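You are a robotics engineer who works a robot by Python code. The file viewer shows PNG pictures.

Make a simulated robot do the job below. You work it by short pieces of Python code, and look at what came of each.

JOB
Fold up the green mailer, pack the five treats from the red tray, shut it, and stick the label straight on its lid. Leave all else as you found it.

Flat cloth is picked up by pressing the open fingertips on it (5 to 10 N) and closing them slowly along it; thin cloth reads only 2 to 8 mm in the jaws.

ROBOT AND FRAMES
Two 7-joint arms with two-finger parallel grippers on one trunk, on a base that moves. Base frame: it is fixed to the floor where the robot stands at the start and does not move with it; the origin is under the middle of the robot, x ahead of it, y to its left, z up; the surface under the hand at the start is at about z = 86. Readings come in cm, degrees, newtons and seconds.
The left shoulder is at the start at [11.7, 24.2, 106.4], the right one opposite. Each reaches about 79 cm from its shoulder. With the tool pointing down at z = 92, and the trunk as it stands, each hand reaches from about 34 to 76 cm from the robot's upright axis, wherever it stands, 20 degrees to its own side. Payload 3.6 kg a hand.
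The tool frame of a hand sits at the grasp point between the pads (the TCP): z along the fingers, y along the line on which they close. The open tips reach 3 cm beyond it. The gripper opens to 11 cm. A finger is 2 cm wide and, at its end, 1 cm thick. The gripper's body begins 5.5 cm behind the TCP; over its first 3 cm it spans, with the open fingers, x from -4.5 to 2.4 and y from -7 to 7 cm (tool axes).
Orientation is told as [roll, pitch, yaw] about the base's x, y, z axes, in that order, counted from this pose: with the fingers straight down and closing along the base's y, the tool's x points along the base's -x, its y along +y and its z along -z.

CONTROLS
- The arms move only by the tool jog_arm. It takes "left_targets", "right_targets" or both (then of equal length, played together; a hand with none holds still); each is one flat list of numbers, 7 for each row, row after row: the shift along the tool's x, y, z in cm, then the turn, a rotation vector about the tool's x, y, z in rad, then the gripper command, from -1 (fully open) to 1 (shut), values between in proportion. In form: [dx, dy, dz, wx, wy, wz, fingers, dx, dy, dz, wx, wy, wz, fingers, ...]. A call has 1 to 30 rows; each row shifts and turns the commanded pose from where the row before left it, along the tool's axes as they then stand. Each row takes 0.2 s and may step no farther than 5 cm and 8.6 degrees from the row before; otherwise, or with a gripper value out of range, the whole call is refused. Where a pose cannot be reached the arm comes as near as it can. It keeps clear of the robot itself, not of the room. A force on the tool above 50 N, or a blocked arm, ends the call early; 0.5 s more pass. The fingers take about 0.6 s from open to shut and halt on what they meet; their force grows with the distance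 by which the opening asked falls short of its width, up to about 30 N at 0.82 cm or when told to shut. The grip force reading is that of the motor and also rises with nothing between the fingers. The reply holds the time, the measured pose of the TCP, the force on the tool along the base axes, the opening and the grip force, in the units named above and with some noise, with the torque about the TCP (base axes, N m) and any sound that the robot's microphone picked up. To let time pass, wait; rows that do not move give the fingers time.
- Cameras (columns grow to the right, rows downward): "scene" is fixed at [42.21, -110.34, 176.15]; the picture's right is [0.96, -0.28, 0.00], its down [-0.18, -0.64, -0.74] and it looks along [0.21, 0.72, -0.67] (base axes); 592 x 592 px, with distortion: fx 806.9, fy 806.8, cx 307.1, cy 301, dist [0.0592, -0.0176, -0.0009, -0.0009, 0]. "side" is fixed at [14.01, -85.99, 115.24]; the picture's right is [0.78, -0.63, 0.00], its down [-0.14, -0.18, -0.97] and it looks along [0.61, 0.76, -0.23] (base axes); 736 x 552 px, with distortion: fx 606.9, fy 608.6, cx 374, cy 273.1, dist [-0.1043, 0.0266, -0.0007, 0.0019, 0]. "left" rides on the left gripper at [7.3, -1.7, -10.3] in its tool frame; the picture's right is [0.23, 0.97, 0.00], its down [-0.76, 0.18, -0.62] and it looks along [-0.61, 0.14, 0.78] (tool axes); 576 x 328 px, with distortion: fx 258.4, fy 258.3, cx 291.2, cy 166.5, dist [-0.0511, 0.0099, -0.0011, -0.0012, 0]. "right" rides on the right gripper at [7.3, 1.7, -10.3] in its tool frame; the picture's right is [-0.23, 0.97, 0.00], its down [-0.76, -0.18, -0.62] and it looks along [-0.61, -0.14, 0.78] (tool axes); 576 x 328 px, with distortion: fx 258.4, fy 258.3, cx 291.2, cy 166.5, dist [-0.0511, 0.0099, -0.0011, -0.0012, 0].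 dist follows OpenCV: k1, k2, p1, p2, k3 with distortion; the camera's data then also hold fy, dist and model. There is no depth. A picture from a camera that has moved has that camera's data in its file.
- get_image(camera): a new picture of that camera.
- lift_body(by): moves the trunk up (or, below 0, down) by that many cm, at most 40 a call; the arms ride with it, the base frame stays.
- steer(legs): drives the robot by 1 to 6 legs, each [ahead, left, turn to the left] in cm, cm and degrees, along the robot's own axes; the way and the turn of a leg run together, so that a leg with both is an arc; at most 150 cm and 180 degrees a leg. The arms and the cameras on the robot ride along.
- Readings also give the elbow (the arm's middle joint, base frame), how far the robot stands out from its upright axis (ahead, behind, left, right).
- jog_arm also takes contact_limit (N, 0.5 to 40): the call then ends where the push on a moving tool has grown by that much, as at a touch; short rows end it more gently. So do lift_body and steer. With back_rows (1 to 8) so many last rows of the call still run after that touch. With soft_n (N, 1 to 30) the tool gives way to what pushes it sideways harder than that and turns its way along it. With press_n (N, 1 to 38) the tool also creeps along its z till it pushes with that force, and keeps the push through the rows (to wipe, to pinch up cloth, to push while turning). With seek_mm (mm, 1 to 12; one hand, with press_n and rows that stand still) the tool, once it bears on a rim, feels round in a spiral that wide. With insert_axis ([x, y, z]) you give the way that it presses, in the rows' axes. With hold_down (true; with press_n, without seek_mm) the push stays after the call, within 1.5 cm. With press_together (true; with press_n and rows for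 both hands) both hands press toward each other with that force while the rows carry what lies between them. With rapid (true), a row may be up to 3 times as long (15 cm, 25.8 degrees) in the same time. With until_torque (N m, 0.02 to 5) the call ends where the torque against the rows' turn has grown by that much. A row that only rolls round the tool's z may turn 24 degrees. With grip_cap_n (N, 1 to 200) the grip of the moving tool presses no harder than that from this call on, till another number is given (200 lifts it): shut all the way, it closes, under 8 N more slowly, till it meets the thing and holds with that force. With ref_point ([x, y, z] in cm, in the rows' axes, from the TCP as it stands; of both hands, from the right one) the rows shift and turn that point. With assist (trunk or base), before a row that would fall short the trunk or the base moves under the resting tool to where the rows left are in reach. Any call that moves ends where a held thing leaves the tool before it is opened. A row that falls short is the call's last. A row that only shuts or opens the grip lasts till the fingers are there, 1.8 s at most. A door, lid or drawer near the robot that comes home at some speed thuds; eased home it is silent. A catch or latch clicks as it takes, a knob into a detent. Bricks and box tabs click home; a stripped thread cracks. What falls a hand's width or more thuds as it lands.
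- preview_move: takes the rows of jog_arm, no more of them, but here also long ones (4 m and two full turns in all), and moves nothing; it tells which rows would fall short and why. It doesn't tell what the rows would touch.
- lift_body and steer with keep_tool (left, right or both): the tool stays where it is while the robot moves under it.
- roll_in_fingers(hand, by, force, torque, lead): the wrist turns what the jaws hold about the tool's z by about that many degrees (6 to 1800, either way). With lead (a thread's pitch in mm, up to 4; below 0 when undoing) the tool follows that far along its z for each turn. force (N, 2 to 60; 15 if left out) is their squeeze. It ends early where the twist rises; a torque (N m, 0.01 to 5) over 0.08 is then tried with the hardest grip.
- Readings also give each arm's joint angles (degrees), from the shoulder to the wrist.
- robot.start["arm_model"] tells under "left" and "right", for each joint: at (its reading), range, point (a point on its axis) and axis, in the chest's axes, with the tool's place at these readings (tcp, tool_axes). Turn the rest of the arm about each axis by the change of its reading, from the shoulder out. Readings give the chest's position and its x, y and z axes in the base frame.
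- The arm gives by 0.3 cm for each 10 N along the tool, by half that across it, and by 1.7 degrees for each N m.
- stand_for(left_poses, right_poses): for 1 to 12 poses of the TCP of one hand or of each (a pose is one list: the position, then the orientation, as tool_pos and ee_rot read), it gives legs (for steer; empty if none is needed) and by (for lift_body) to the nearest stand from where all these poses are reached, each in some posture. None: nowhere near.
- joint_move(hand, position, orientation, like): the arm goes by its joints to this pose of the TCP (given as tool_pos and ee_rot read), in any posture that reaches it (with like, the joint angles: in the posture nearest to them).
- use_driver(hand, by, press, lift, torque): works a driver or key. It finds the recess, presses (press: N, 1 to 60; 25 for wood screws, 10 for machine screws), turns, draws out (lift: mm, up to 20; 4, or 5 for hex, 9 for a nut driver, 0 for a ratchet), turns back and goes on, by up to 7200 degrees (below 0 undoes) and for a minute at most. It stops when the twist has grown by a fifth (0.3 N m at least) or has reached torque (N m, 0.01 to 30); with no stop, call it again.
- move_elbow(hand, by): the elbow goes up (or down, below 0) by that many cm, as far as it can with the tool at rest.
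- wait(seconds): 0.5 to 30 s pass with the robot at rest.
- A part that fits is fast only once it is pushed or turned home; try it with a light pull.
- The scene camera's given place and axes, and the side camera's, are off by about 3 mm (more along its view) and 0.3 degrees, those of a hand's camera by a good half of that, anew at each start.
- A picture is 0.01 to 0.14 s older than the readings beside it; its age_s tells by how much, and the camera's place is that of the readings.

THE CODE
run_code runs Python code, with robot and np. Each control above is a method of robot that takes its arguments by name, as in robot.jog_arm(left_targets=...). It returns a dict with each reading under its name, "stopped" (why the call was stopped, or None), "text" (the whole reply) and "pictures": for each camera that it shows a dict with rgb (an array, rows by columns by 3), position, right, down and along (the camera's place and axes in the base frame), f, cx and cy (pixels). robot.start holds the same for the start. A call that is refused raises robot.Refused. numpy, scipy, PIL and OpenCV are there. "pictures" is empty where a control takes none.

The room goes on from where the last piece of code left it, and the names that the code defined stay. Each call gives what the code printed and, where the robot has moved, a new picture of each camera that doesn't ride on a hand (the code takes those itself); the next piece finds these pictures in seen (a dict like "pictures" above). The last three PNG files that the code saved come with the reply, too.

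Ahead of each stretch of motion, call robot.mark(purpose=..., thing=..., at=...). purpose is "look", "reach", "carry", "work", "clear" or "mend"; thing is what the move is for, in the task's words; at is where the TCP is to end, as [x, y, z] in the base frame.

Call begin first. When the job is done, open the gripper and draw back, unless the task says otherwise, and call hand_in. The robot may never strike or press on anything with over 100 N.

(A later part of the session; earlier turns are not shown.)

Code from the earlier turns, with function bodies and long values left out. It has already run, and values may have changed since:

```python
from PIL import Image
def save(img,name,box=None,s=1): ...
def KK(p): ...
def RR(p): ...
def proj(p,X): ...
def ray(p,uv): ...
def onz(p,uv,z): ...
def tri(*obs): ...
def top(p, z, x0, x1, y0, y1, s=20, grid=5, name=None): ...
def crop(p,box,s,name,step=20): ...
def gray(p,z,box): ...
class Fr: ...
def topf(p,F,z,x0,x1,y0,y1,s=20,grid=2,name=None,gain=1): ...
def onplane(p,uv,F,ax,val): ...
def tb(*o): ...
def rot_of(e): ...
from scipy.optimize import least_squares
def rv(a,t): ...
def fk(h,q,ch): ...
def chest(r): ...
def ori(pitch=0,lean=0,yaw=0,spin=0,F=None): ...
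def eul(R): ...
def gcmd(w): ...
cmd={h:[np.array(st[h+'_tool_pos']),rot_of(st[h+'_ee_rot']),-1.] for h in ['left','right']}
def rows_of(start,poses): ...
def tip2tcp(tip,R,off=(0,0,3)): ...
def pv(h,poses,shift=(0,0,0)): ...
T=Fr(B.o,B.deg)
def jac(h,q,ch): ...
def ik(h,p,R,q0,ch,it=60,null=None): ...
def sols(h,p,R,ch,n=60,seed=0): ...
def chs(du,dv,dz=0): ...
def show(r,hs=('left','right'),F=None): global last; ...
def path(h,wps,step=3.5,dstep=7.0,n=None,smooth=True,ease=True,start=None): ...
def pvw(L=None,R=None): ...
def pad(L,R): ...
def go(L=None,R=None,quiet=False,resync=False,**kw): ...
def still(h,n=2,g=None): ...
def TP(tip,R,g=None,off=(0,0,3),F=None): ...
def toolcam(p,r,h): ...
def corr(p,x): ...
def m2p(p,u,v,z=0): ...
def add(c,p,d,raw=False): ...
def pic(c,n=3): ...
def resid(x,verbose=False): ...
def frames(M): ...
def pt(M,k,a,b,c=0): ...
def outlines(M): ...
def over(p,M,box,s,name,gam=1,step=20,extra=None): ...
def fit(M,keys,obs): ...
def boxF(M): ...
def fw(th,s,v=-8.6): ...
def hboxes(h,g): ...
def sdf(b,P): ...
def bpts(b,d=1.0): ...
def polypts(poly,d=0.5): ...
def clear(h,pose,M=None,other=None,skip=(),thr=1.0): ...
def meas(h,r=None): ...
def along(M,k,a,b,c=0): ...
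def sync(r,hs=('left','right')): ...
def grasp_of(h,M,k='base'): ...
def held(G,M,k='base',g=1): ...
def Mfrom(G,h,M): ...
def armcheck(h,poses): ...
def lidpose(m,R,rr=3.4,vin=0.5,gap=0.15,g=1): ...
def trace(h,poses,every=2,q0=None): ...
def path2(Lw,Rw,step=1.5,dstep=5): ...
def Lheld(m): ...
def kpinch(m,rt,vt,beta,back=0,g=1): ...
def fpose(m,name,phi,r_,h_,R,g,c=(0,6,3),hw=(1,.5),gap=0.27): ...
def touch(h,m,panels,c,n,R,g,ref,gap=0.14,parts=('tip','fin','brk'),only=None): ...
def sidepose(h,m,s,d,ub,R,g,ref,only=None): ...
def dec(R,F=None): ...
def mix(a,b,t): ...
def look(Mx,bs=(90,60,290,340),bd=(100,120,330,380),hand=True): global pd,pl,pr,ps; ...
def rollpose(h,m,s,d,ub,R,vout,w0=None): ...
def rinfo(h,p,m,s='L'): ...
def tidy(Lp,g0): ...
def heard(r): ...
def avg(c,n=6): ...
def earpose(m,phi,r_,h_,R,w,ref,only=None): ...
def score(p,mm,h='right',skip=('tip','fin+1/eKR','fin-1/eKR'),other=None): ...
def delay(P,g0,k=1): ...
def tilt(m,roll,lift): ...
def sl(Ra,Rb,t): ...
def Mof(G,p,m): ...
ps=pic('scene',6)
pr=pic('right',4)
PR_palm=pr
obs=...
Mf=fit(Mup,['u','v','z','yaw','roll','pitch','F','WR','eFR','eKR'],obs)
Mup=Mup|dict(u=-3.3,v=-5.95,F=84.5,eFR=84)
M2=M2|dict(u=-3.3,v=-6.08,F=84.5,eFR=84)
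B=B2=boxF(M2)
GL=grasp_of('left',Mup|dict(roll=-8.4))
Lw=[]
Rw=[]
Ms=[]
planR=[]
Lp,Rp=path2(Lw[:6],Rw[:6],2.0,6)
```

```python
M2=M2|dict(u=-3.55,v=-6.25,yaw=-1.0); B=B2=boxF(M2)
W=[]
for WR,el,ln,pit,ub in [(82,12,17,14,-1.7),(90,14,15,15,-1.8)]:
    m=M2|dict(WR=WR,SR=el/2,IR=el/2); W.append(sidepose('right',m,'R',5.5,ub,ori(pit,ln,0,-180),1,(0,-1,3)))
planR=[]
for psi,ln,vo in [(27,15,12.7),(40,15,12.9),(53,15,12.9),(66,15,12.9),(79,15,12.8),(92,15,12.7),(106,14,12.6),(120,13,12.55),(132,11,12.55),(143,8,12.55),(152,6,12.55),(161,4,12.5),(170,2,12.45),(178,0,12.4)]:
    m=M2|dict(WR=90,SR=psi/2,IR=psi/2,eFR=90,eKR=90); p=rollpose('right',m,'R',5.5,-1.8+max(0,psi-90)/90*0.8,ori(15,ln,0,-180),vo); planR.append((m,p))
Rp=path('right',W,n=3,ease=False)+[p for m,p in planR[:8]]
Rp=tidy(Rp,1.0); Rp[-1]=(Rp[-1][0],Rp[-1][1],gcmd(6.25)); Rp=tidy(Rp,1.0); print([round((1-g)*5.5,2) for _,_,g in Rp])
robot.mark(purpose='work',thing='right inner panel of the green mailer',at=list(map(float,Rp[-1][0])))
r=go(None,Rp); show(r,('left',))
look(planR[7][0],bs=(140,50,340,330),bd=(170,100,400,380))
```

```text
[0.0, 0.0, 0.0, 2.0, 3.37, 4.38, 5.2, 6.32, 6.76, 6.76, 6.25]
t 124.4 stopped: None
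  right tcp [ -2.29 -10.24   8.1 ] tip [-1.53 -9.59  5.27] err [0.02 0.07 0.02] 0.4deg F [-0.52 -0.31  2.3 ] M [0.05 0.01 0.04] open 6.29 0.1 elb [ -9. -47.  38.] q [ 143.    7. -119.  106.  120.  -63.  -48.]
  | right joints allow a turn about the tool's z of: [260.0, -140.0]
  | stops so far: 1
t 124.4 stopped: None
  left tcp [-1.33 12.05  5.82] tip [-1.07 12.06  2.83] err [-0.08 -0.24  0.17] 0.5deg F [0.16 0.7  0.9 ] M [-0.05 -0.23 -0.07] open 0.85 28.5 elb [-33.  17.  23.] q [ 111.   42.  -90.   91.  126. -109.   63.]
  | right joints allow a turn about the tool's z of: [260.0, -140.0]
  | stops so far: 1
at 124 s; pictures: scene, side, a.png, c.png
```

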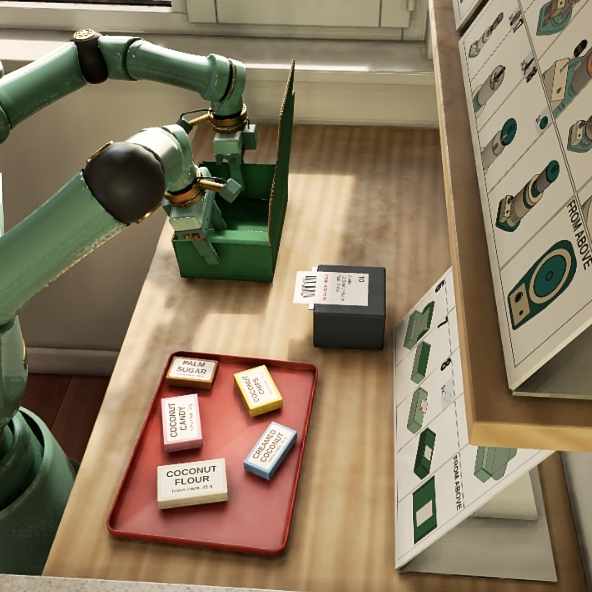

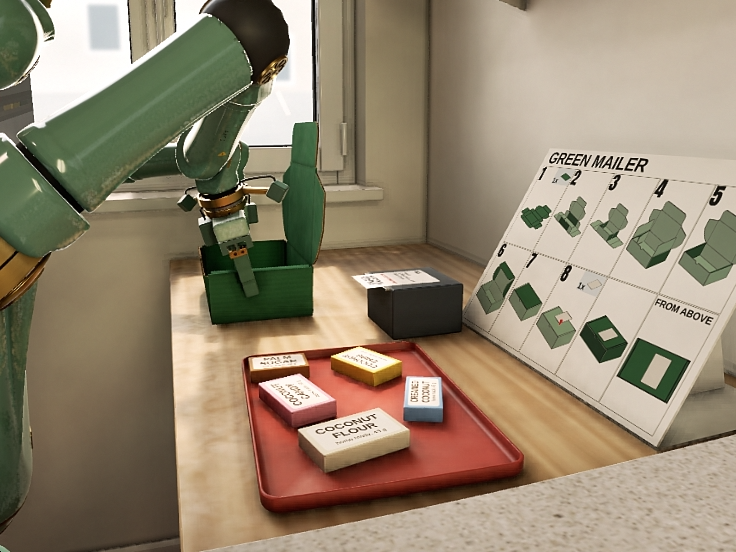

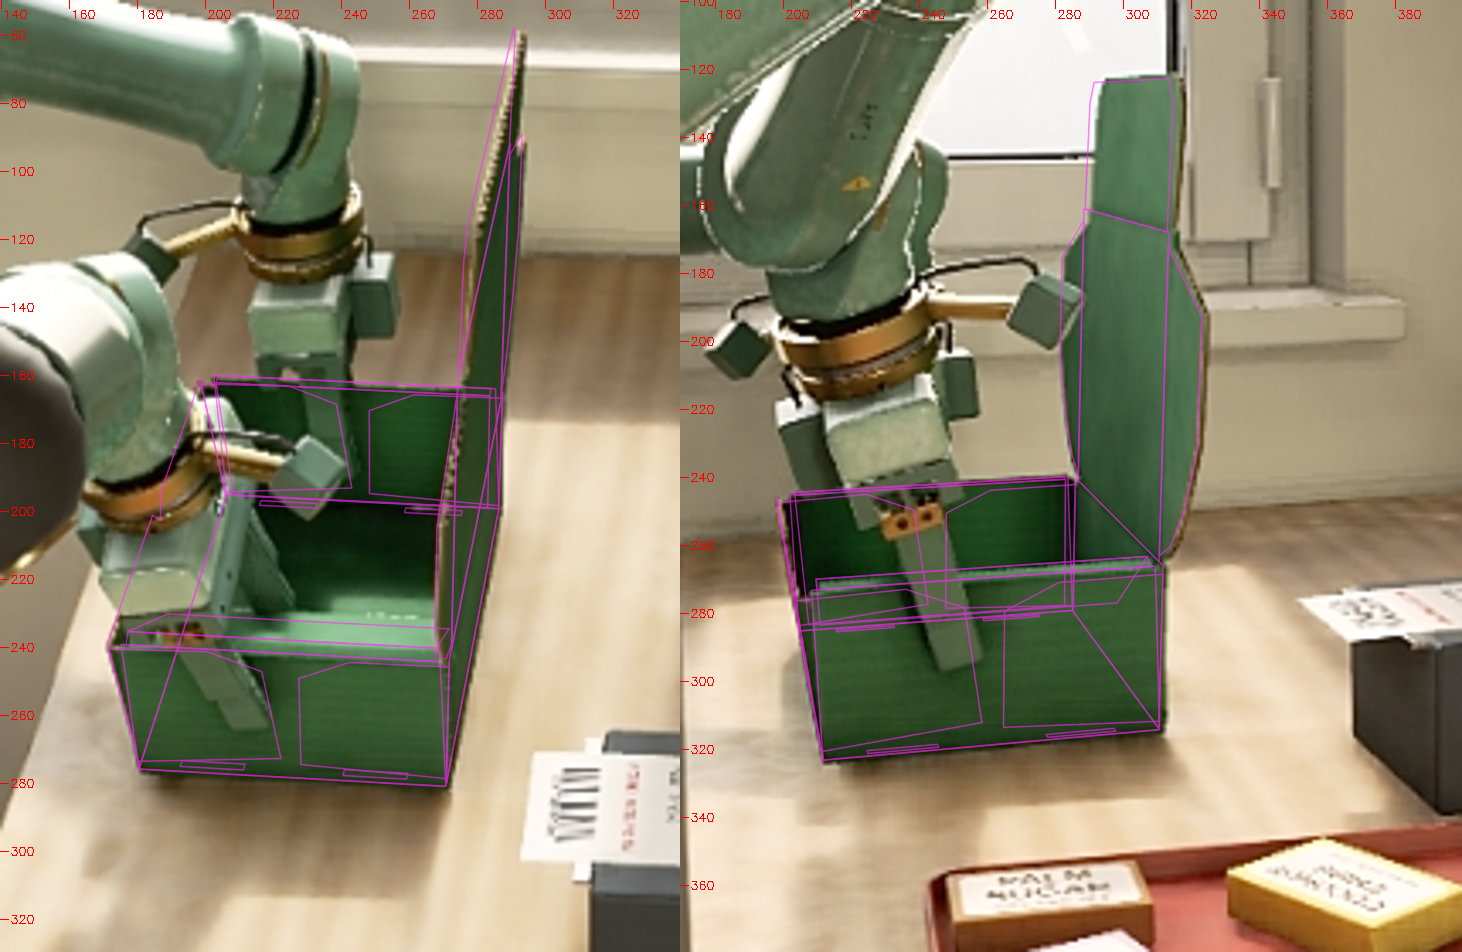

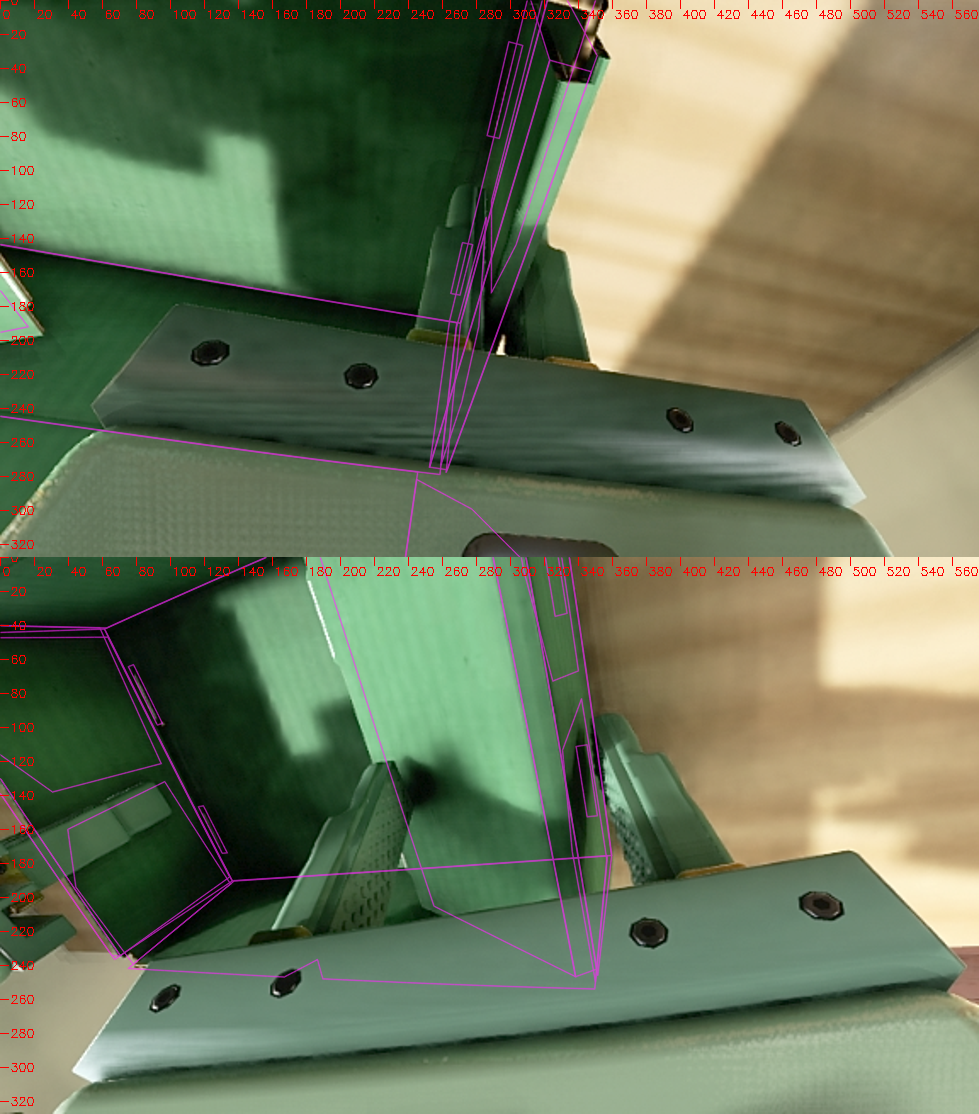

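```python
P=[p for m,p in planR[8:]]; pe=(P[-1][0]+B.R@np.array([0,-0.13,0]),P[-1][1],1.0)
G=[cmd['right'][2]]+[p[2] for p in P]+[1.0,1.0]
Rp=tidy([(p[0],p[1],g) for p,g in zip(P+[pe,pe,pe],G)],cmd['right'][2]); print([round((1-g)*5.5,2) for _,_,g in Rp])
robot.mark(purpose='work',thing='right inner panel of the green mailer',at=list(map(float,pe[0])))
r=go(None,Rp); show(r,('left',))
look(planR[-1][0],bs=(140,50,340,330),bd=(170,100,400,380))
```

```text
[6.25, 5.37, 4.57, 3.82, 2.95, 2.04, 1.19, 0.0, 0.0]
t 126.6 stopped: None
  right tcp [ -1.89 -11.96   5.41] tip [ -1.13 -11.96   2.51] err [-0.1  -0.03 -0.06] 0.3deg F [-0.98 -1.35  1.  ] M [ 0.08 -0.07  0.03] open 0.89 20.8 elb [ -9. -43.  38.] q [ 143.    1. -123.  100.  130.  -73.  -53.]
  | right joints allow a turn about the tool's z of: [260.0, -170.0]
  | stops so far: 1
t 126.6 stopped: None
  left tcp [-1.32 12.07  5.82] tip [-1.07 12.09  2.83] err [-0.08 -0.22  0.17] 0.2deg F [ 1.42 -0.63  2.1 ] M [-0.19 -0.13  0.05] open 0.85 28.3 elb [-33.  17.  23.] q [ 112.   42.  -90.   92.  127. -109.   64.]
  | right joints allow a turn about the tool's z of: [260.0, -170.0]
  | stops so far: 1
at 127 s; pictures: scene, side, a.png, c.png
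```

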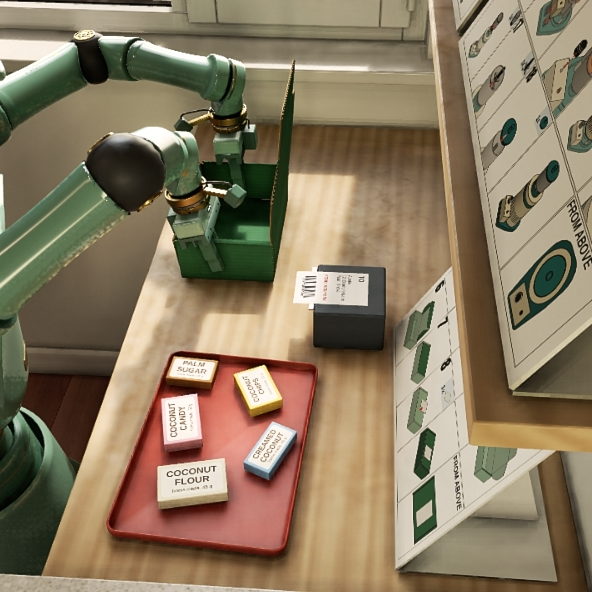

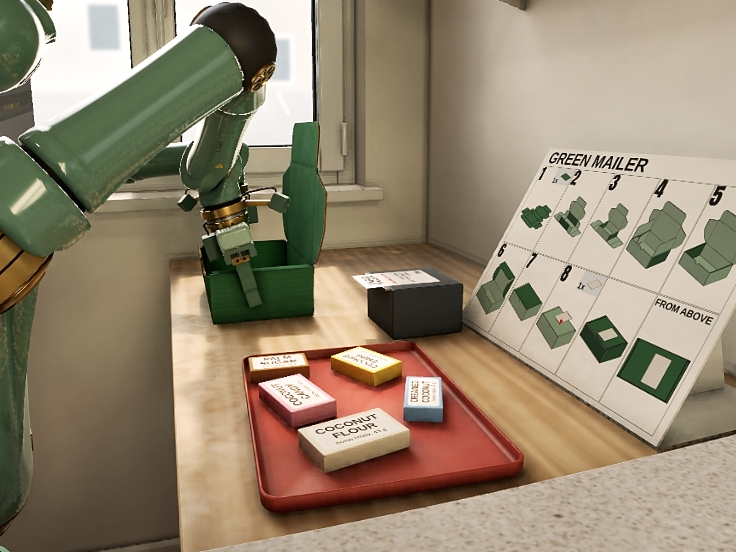

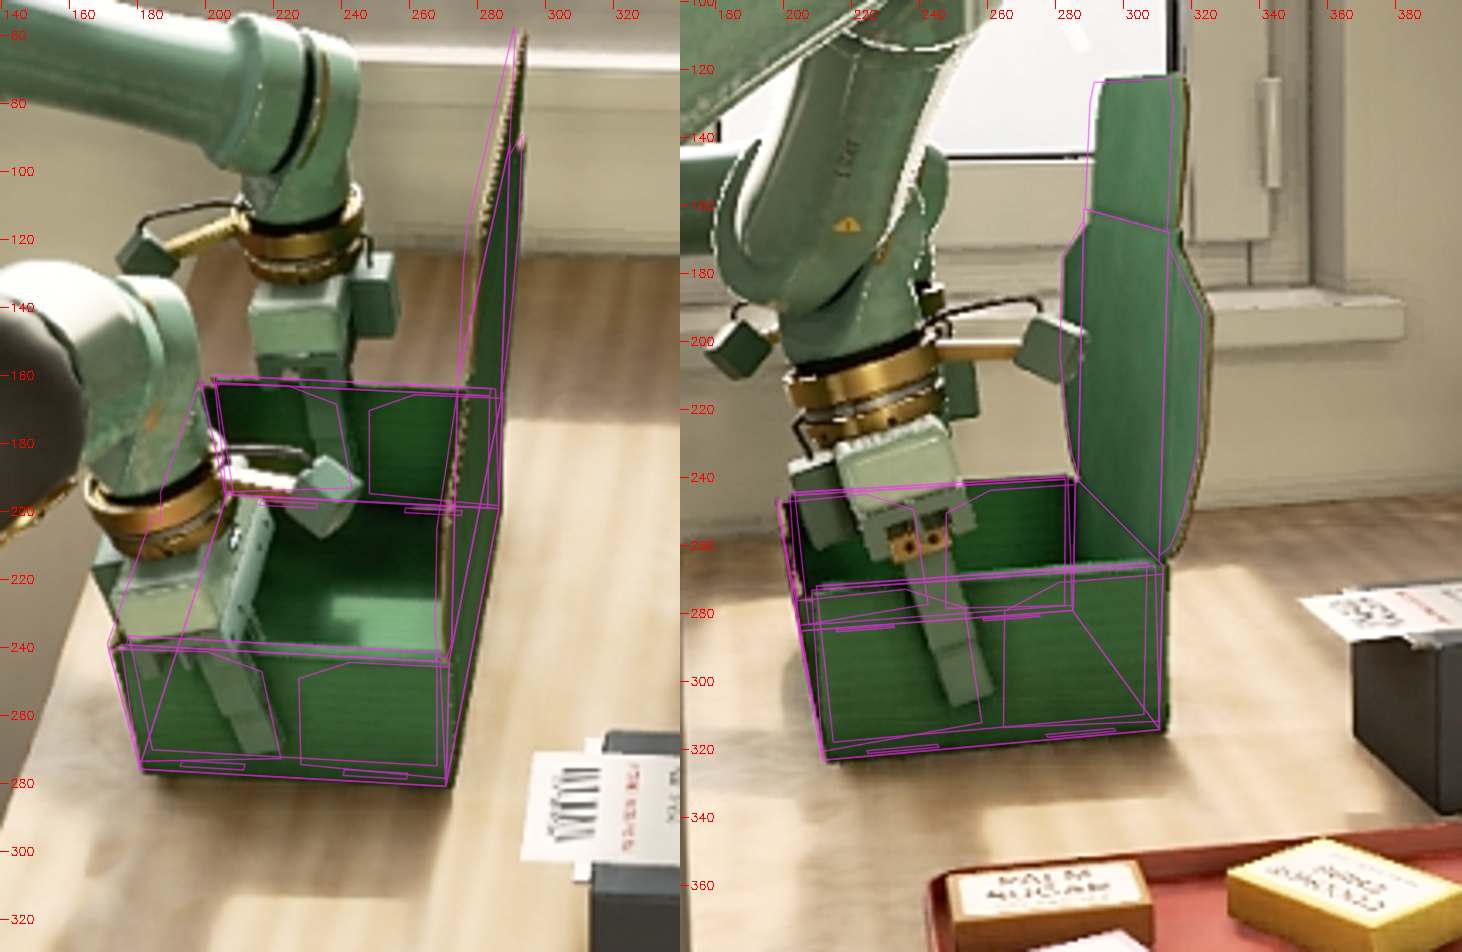

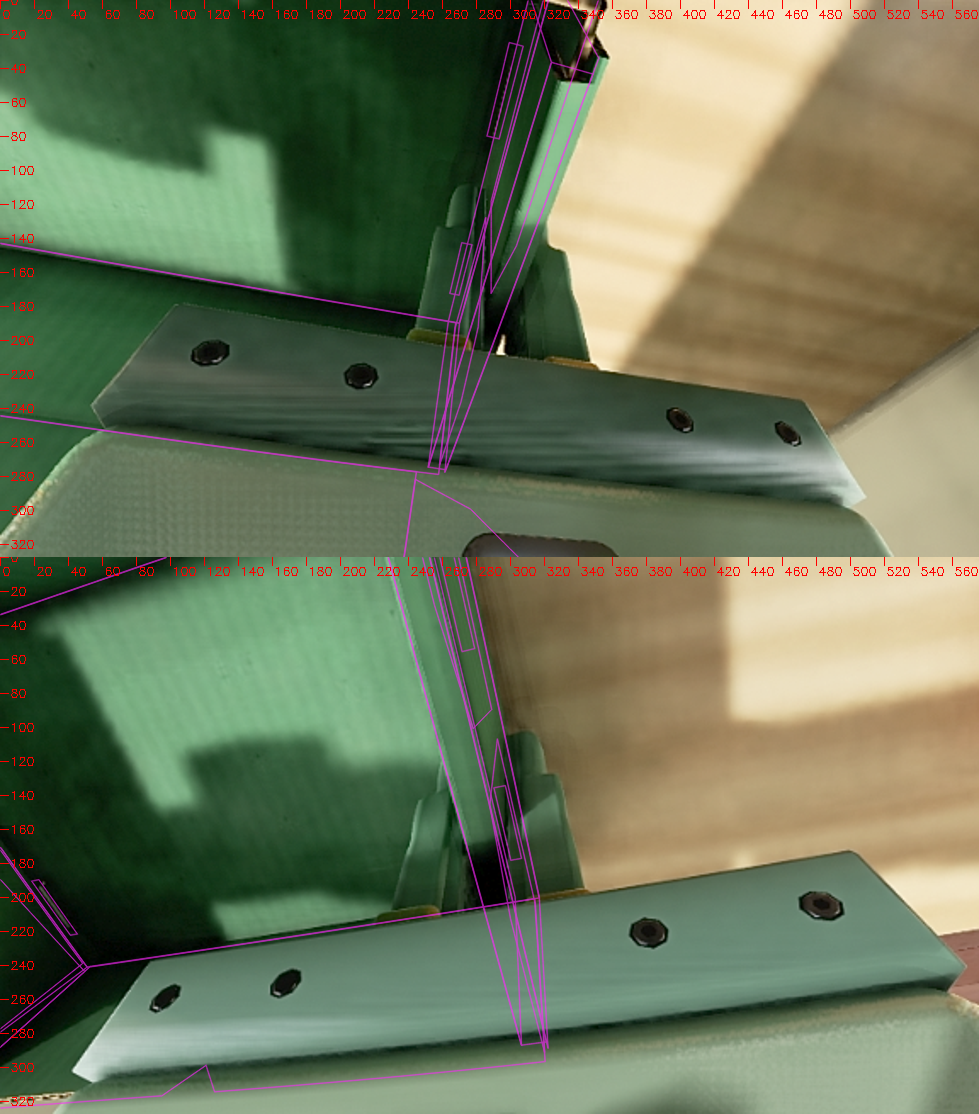

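```python
print(r['text'])
pl=pic('left',6); pr=pic('right',6)
Image.fromarray(np.vstack([over(pl,None,(0,0,400,230),3.0,None,2.6),over(pr,None,(0,30,400,260),3.0,None,2.6)])).save('a.png')
```

```text
clock: 126.6
left_tool_pos: [65.04, 18.99, 91.92]
left_ee_rot: [0.4, -4.8, -20.9]
left_force: [1.1, -1.1, 2.1]
left_mean force: [0.91, 0.27, 1.41]
left_wrist_torque: [-0.22, -0.05, 0.05]
left_opening: 0.85
left_grip_force: 28.3
left_joint angles: [111.5, 42.2, -89.9, 91.5, 126.7, -108.9, 63.5]
left_elbow: [42.77, 39.48, 108.66]
right_tool_pos: [55.82, -3.21, 91.51]
right_ee_rot: [0.0, 14.7, 158.8]
right_force: [-1.4, -0.9, 1.0]
right_mean force: [-1.13, -0.23, 1.22]
right_wrist_torque: [0.05, -0.09, 0.03]
right_opening: 0.89
right_grip_force: 20.8
right_joint angles: [142.6, 0.9, -122.6, 100.5, 130.5, -72.6, -52.6]
right_elbow: [43.63, -25.68, 123.85]
right joints allow a turn about the tool's z of: [260.0, -170.0]
trunk travel left (down, up): [-18.3, 58.0]
robot x, y, heading: [6.05, -3.3, 0.2]
stands out: [63.5, 31.7, 49.6, 30.7]
chest position: [15.79, -3.61, 106.87]
chest axes: [[0.9616, -0.0004, -0.2745], [0.0004, 1.0, -0.0002], [0.2745, 0.0, 0.9616]]
stops so far: 1
at 127 s; pictures: a.png
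```

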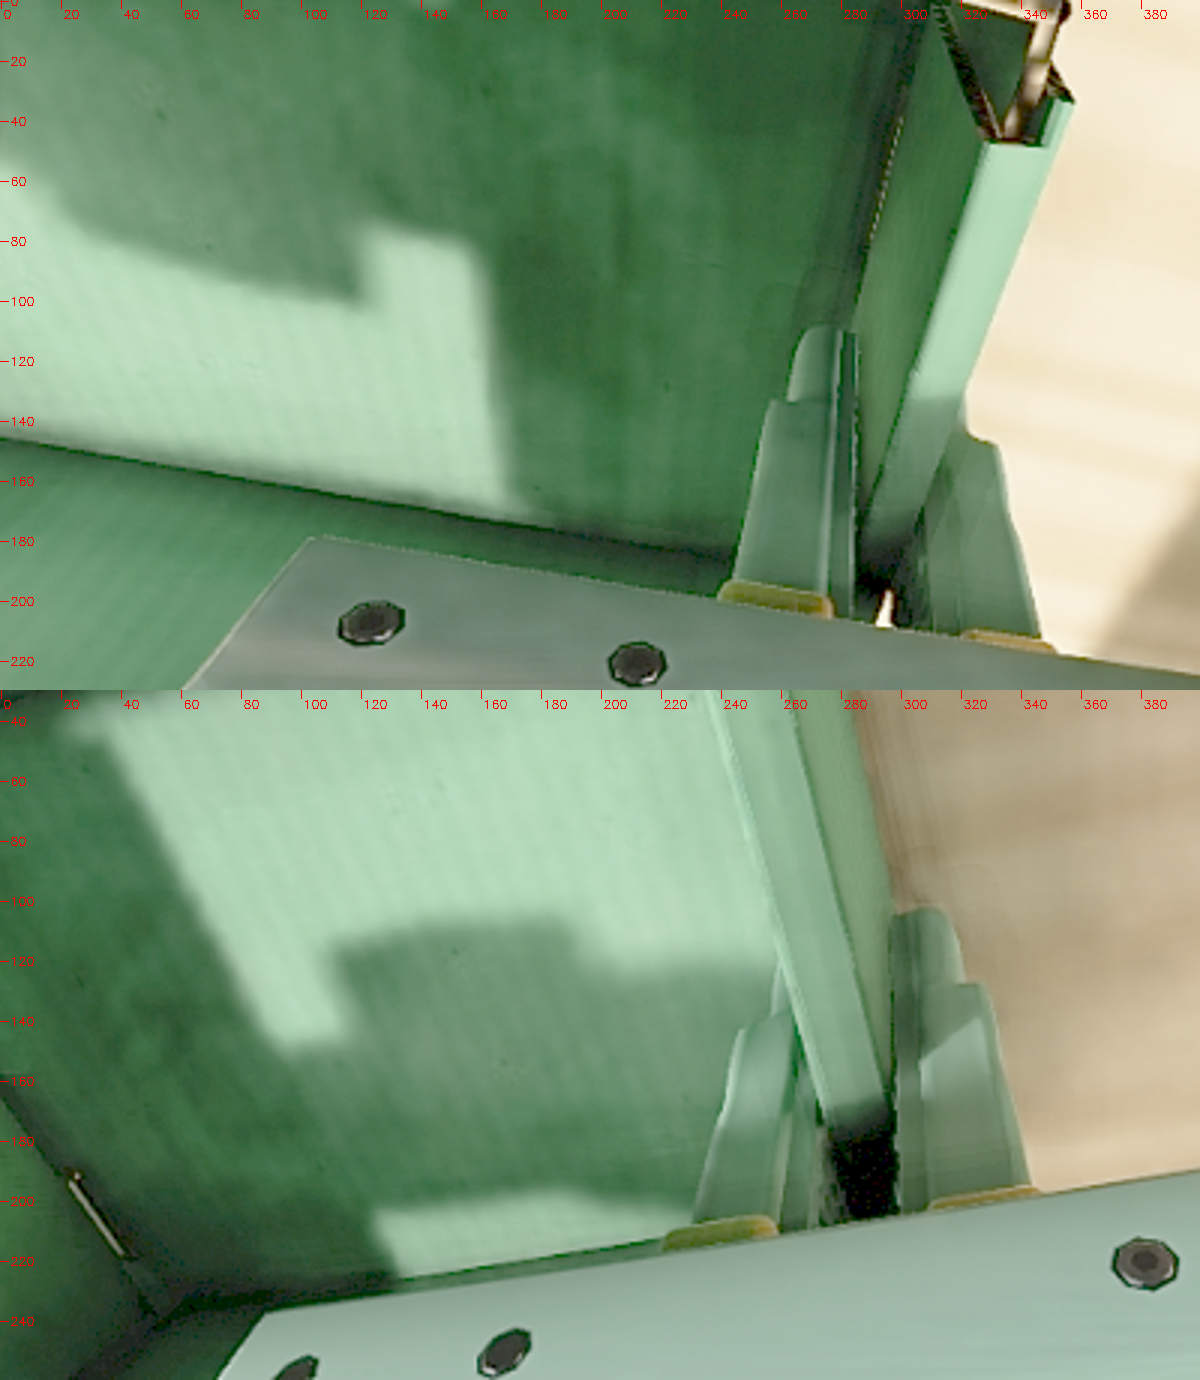

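```python
robot.mark(purpose='clear',thing='right side wall of the green mailer',at=list(map(float,cmd['right'][0])))
r=go(None,still('right',1,gcmd(3.2))); show(r,('left',))
pl=pic('left',4); pr=pic('right',4); ps=pic('scene',4)
Image.fromarray(np.vstack([over(pl,None,(0,0,400,230),2.6,None,2.2),over(pr,None,(0,0,400,260),2.6,None,2.2)])).save('a.png')
over(ps,planR[-1][0],(160,150,300,300),6,'b.png',1.6);
```

```text
t 127.2 stopped: None
  right tcp [ -1.81 -11.84   5.6 ] tip [ -1.05 -11.83   2.7 ] err [-0.02  0.1   0.13] 0.3deg F [-0.2   0.78  1.3 ] M [0.04 0.01 0.03] open 3.2 0.9 elb [ -9. -43.  38.] q [ 142.    1. -123.  100.  130.  -72.  -53.]
  | right joints allow a turn about the tool's z of: [260.0, -170.0]
  | stops so far: 1
t 127.2 stopped: None
  left tcp [-1.32 12.04  5.82] tip [-1.07 12.05  2.83] err [-0.08 -0.25  0.17] 0.2deg F [ 0.27 -0.43  0.9 ] M [-0.06 -0.31  0.04] open 0.85 28.9 elb [-33.  17.  23.] q [ 112.   42.  -90.   92.  127. -109.   64.]
  | right joints allow a turn about the tool's z of: [260.0, -170.0]
  | stops so far: 1
at 127 s; pictures: scene, side, a.png, b.png
```

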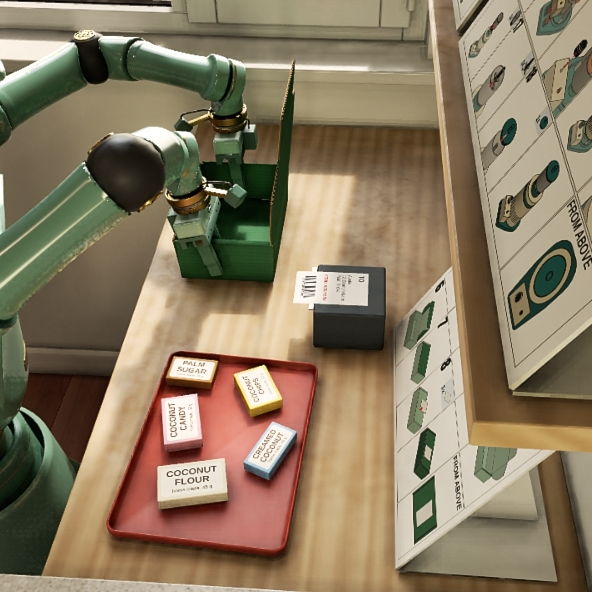

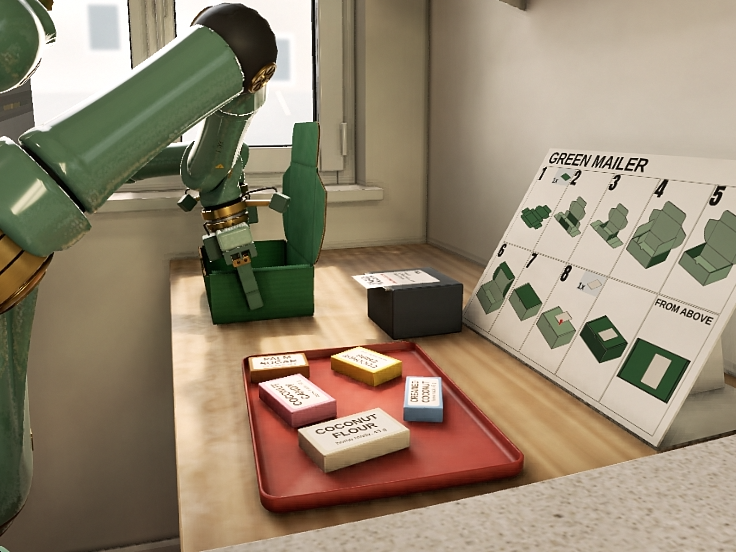

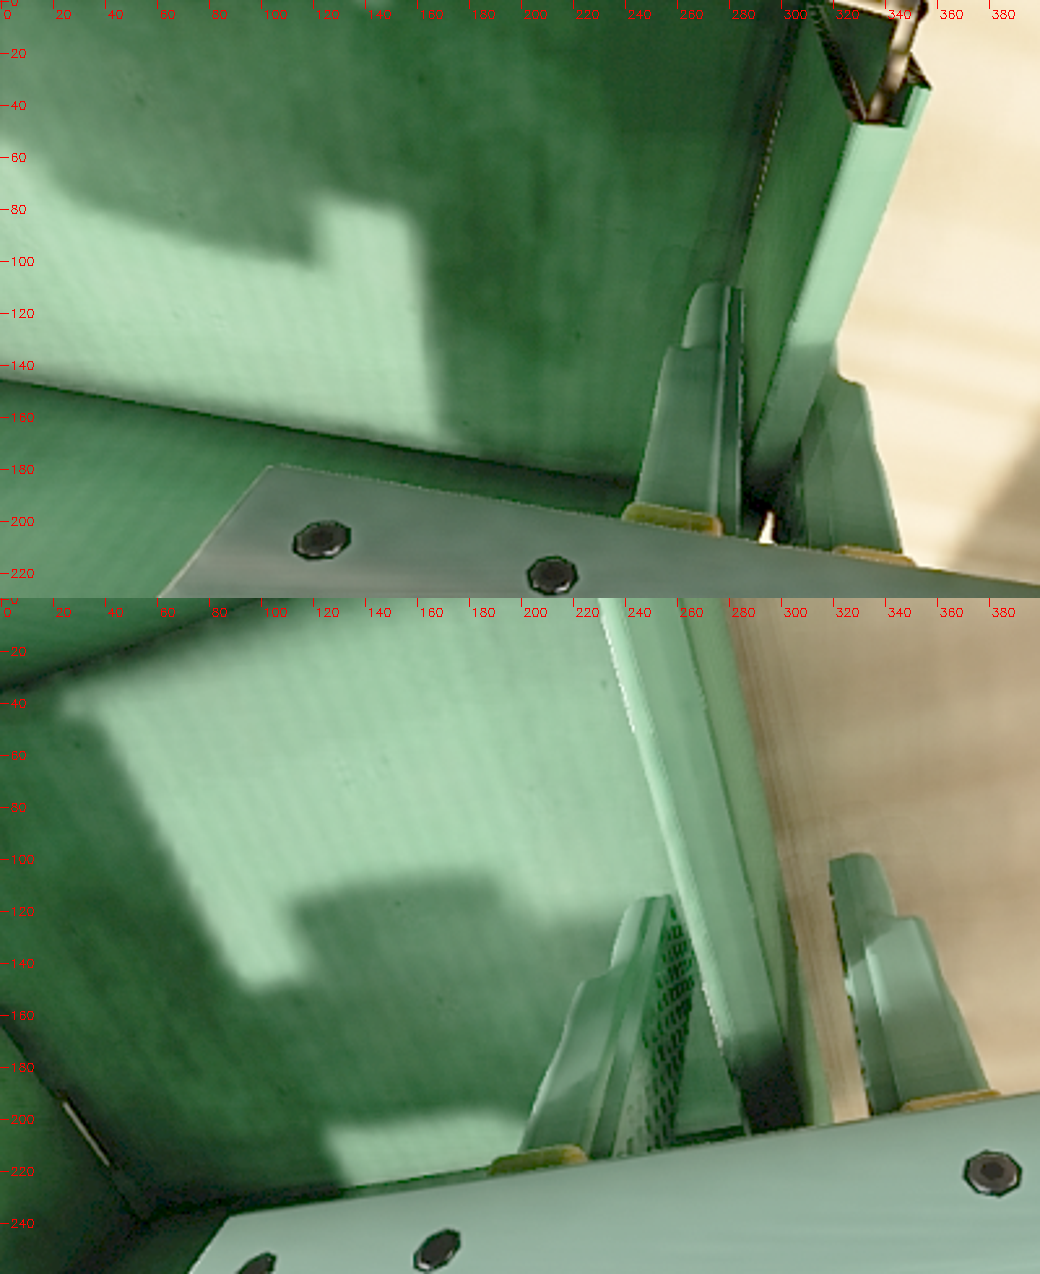

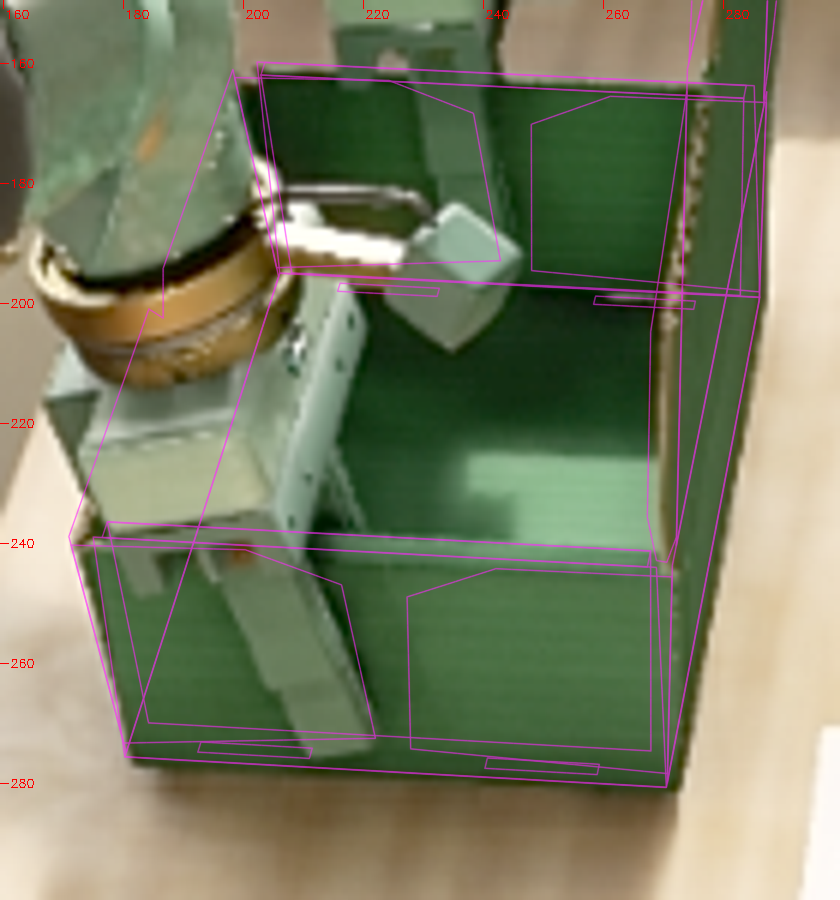

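```python
ps=pic('scene',10); pd=pic('side',10); PS_t,PD_t=ps,pd
crop(ps,(145,345,310,520),6.5,'a.png',10); crop(pd,(240,335,455,480),6.5,'b.png',10)
crop(PR_palm,(360,10,576,200),5,'c.png',10)
```

```text
at 127 s; pictures: a.png, b.png, c.png
```

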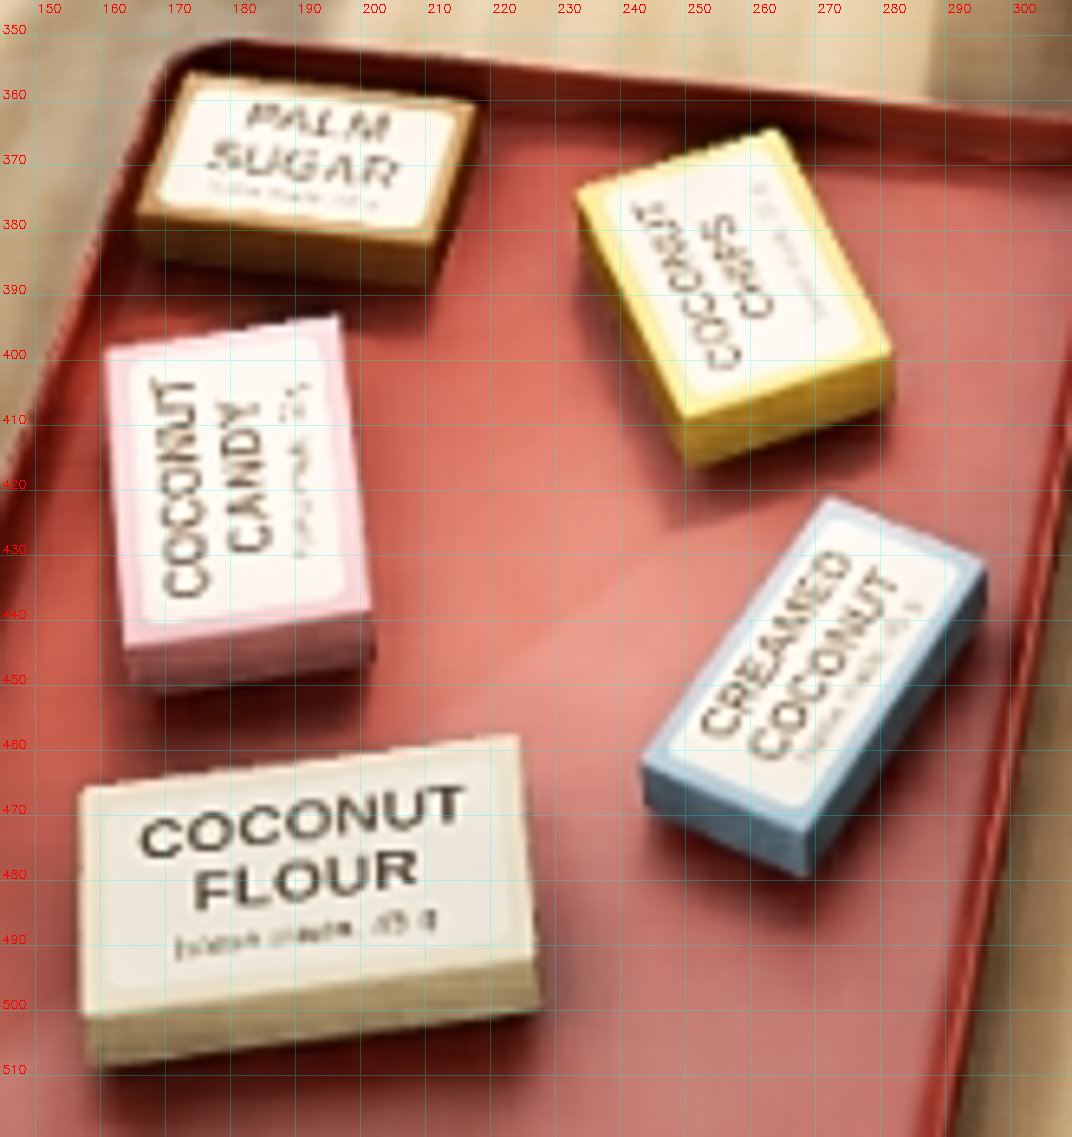

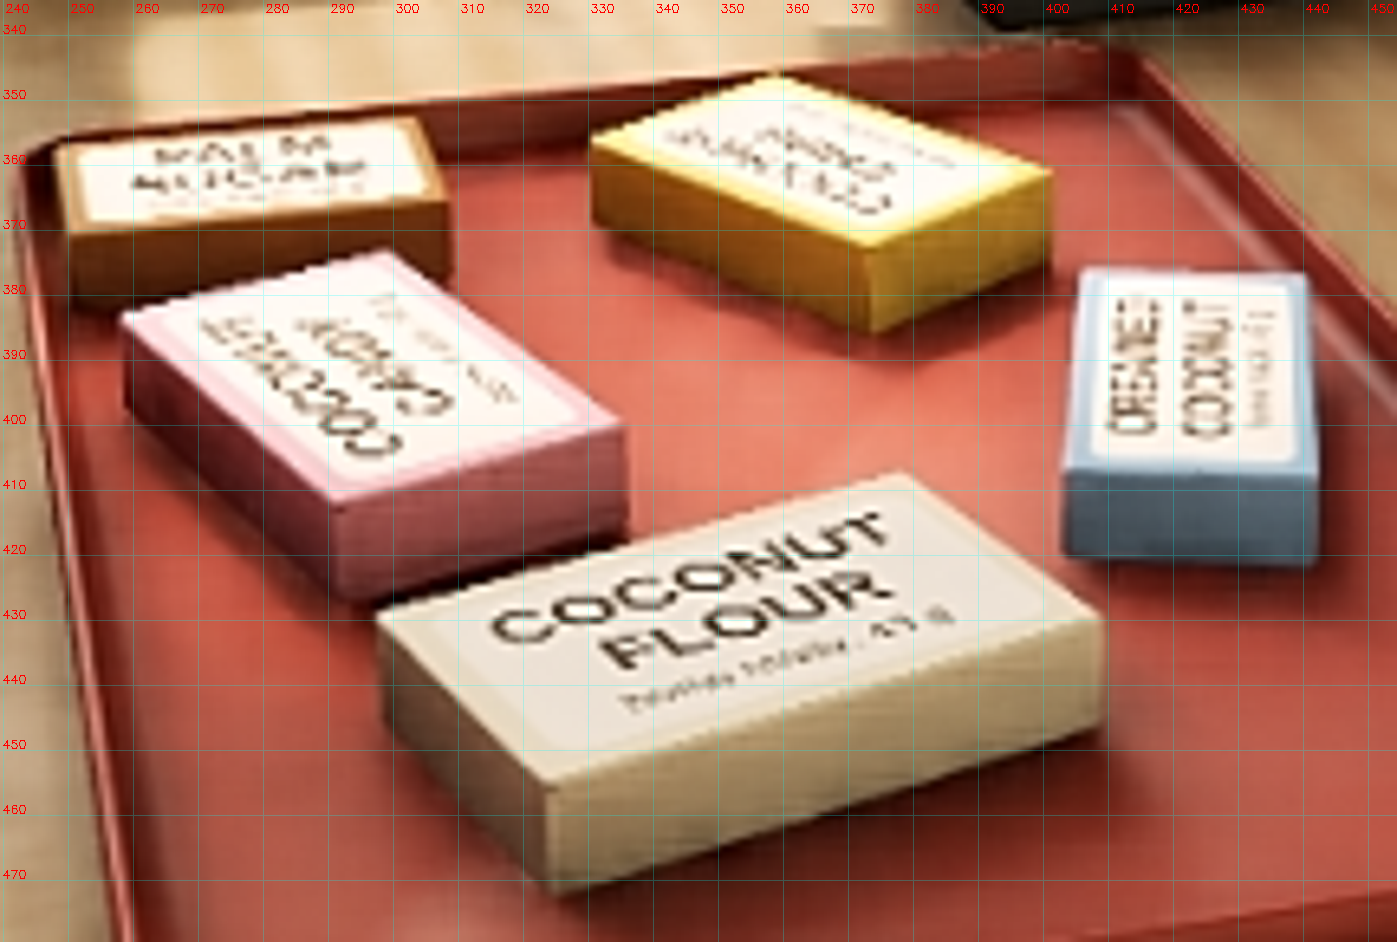

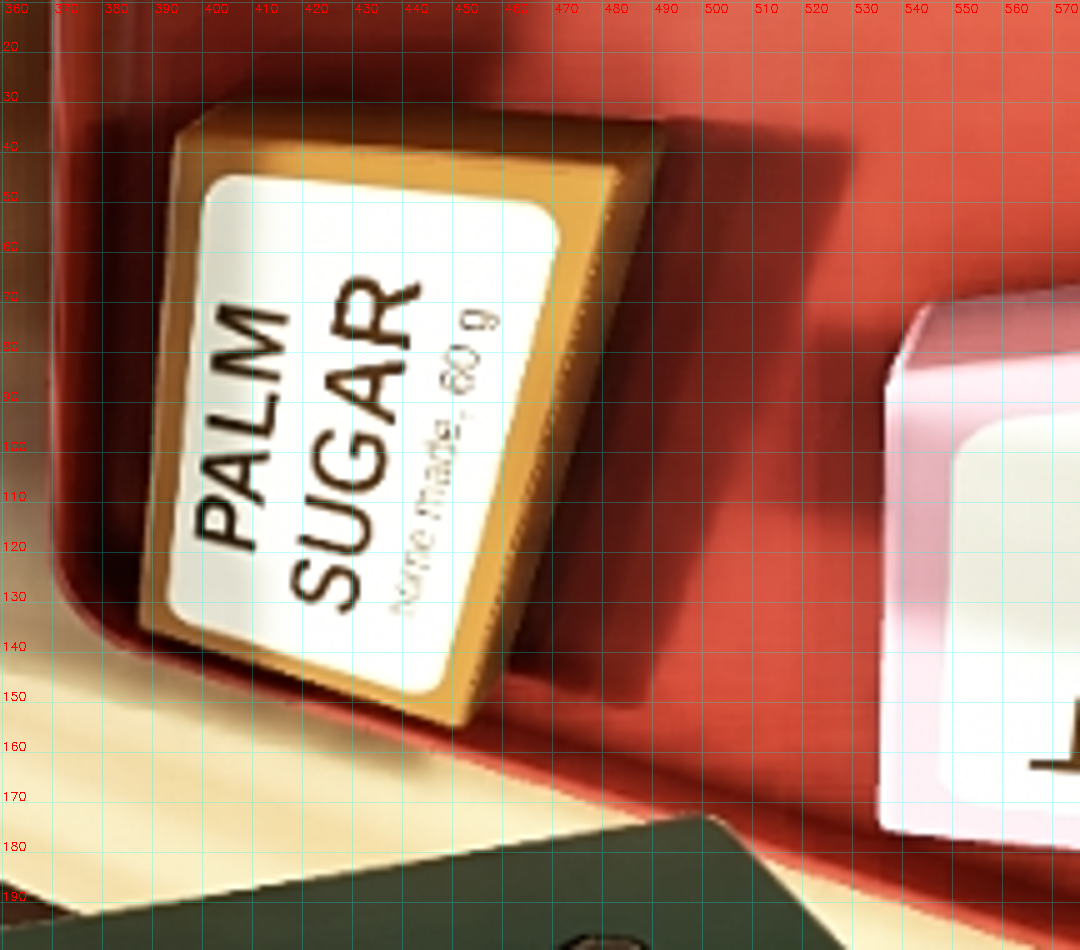

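```python
# corner code: (sa,sb,top) along long / short axis
def cub(x,sa,sb,top):
    u,v,a,L,Wd,z0,z1=x; c,s=np.cos(np.radians(a)),np.sin(np.radians(a))
    return T.w([u+c*sa*L/2-s*sb*Wd/2,v+s*sa*L/2+c*sb*Wd/2,z1 if top else z0])
S,D=PS_t,PD_t
TO={'palm':([-5,-42,0,6.5,4.5,.3,2.3],[(S,-1,1,1,(173,355.5)),(S,1,1,1,(217.7,360.5)),(S,1,-1,1,(211,382)),(S,-1,-1,1,(165.5,377)),(S,1,-1,0,(211,389)),(D,-1,1,1,(247.7,356.7)),(D,1,1,1,(303.3,352.7)),(D,1,-1,1,(308.5,365)),(D,-1,-1,1,(249.7,370.5)),(D,-1,-1,0,(250.5,382.5)),
  (PR_palm,1,1,1,(394.5,36.5)),(PR_palm,1,-1,1,(483.5,43)),(PR_palm,-1,-1,1,(452.5,155.5)),(PR_palm,-1,1,1,(387,135)),(PR_palm,1,-1,0,(493,34))]),
'chips':([5,-45,-50,7.5,5,.3,2.3],[(S,-1,-1,1,(233,373.7)),(S,-1,1,1,(263.7,364.2)),(S,1,1,1,(282,398.5)),(S,1,-1,1,(249.8,408.8)),(S,1,-1,0,(250.7,417)),(S,1,1,0,(282.3,406.3)),(D,-1,-1,1,(330.2,356)),(D,-1,1,1,(358.7,345.7)),(D,1,1,1,(401.5,360.8)),(D,1,-1,1,(373.5,372.8)),(D,1,-1,0,(373.7,386.3)),(D,-1,-1,0,(330.5,368.7))]),
'candy':([-5,-52,-70,8.5,5.5,.3,2.3],[(S,-1,-1,1,(160.6,398.2)),(S,-1,1,1,(196.8,393)),(S,1,1,1,(201.7,438.3)),(S,1,-1,1,(163.8,444)),(S,1,-1,0,(165.2,452)),(S,1,1,0,(202.5,446)),(D,-1,-1,1,(258,383.3)),(D,-1,1,1,(298.8,372.7)),(D,1,1,1,(335.7,399.5)),(D,1,-1,1,(291,412.7)),(D,1,-1,0,(292,428)),(D,-1,-1,0,(258.7,397.5))]),
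'cream':([8,-56,60,7.5,4,.3,2.3],[(S,1,1,1,(272,420.7)),(S,1,-1,1,(296.3,431.3)),(S,-1,-1,1,(268.3,472)),(S,-1,1,1,(243,461.3)),(S,-1,-1,0,(268.7,480)),(S,-1,1,0,(243.7,468.7)),(D,1,1,1,(405.8,375.7)),(D,1,-1,1,(440.7,376.8)),(D,-1,-1,1,(442.7,408)),(D,-1,1,1,(403,406.7)),(D,-1,-1,0,(442.2,422)),(D,-1,1,0,(402.8,420.5))]),
'flour':([-2,-61,10,9,5.5,.3,2.3],[(S,-1,1,1,(156.7,465.8)),(S,1,1,1,(224.3,457.3)),(S,1,-1,1,(226.7,492)),(S,-1,-1,1,(157.3,501)),(S,-1,-1,0,(158.7,509.3)),(S,1,-1,0,(227.8,500)),(D,-1,1,1,(297.3,428.7)),(D,1,1,1,(378,407)),(D,1,-1,1,(409.5,429.8)),(D,-1,-1,1,(323.7,455.8)),(D,-1,-1,0,(324.7,473)),(D,1,-1,0,(409,445.7))])}
TR={}
for k,(x0,ob) in TO.items():
    s=least_squares(lambda x:np.concatenate([proj(p,cub(x,a,b,t))-uv for p,a,b,t,uv in ob]),x0,loss='soft_l1'); TR[k]=s.x
    print(k,s.x.round(2),'h %.2f'%(s.x[6]-s.x[5]),'res',np.abs(s.fun).max().round(1),np.sqrt((s.fun**2).mean()).round(2))
for z in (1.6,2.0,2.4): print(z,[T.l(onz(S,uv,86+z)).round(1)[:2] for uv in((200,352),(280,360),(165,368),(150,407),(305,420))],[T.l(onz(D,uv,86+z)).round(1)[:2] for uv in((300,350.5),(380,343.3),(244.5,380),(253,440),(440,368))],[T.l(onz(PR_palm,uv,86+z)).round(1)[:2] for uv in((370.5,50),(370.5,110),(430,153.5),(490,173))])
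```

```text
palm [ -5.42 -41.59  -4.16   6.8    4.45   0.46   1.99] h 1.53 res 1.8 0.83
chips [  4.98 -44.63 -62.8    7.41   4.89   0.41   2.13] h 1.72 res 0.6 0.2
candy [ -5.06 -51.19 -75.23   8.4    5.14   0.32   2.05] h 1.74 res 0.7 0.26
cream [  8.04 -55.2   66.37   7.85   3.97   0.34   1.94] h 1.60 res 0.8 0.28
flour [ -1.68 -61.29  12.55   8.93   5.58   0.35   2.06] h 1.71 res 0.4 0.22
1.6 [array([ -4.7, -37.8]), array([  7.7, -38.6]), array([ -9.3, -41.5]), array([ -9.9, -49.2]), array([ 12.4, -50.1])] [array([ -1.8, -38.1]), array([  8.9, -38.8]), array([ -9.8, -45.4]), array([-10.8, -59.5]), array([ 12.8, -49.2])] [array([ -2.8, -37.8]), array([ -7.2, -37.6]), array([ -9.7, -42.1]), array([ -9.9, -45.7])]
2.0 [array([ -4.6, -38.2]), array([  7.8, -39. ]), array([ -9.2, -41.8]), array([ -9.8, -49.5]), array([ 12.4, -50.4])] [array([ -2. , -39.1]), array([  8.5, -39.8]), array([ -9.9, -46.3]), array([-10.9, -60.3]), array([ 12.4, -50.1])] [array([ -2.7, -38.1]), array([ -6.9, -37.8]), array([ -9.4, -42.2]), array([ -9.6, -45.8])]
2.4 [array([ -4.5, -38.6]), array([  7.8, -39.4]), array([ -9.1, -42.2]), array([ -9.7, -49.8]), array([ 12.4, -50.7])] [array([ -2.2, -40.1]), array([  8.2, -40.9]), array([-10. , -47.3]), array([-11., -61.]), array([ 12., -51.])] [array([ -2.5, -38.3]), array([ -6.6, -38.1]), array([ -9. , -42.3]), array([ -9.3, -45.8])]
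at 127 s; pictures: none, as the robot has not moved
```

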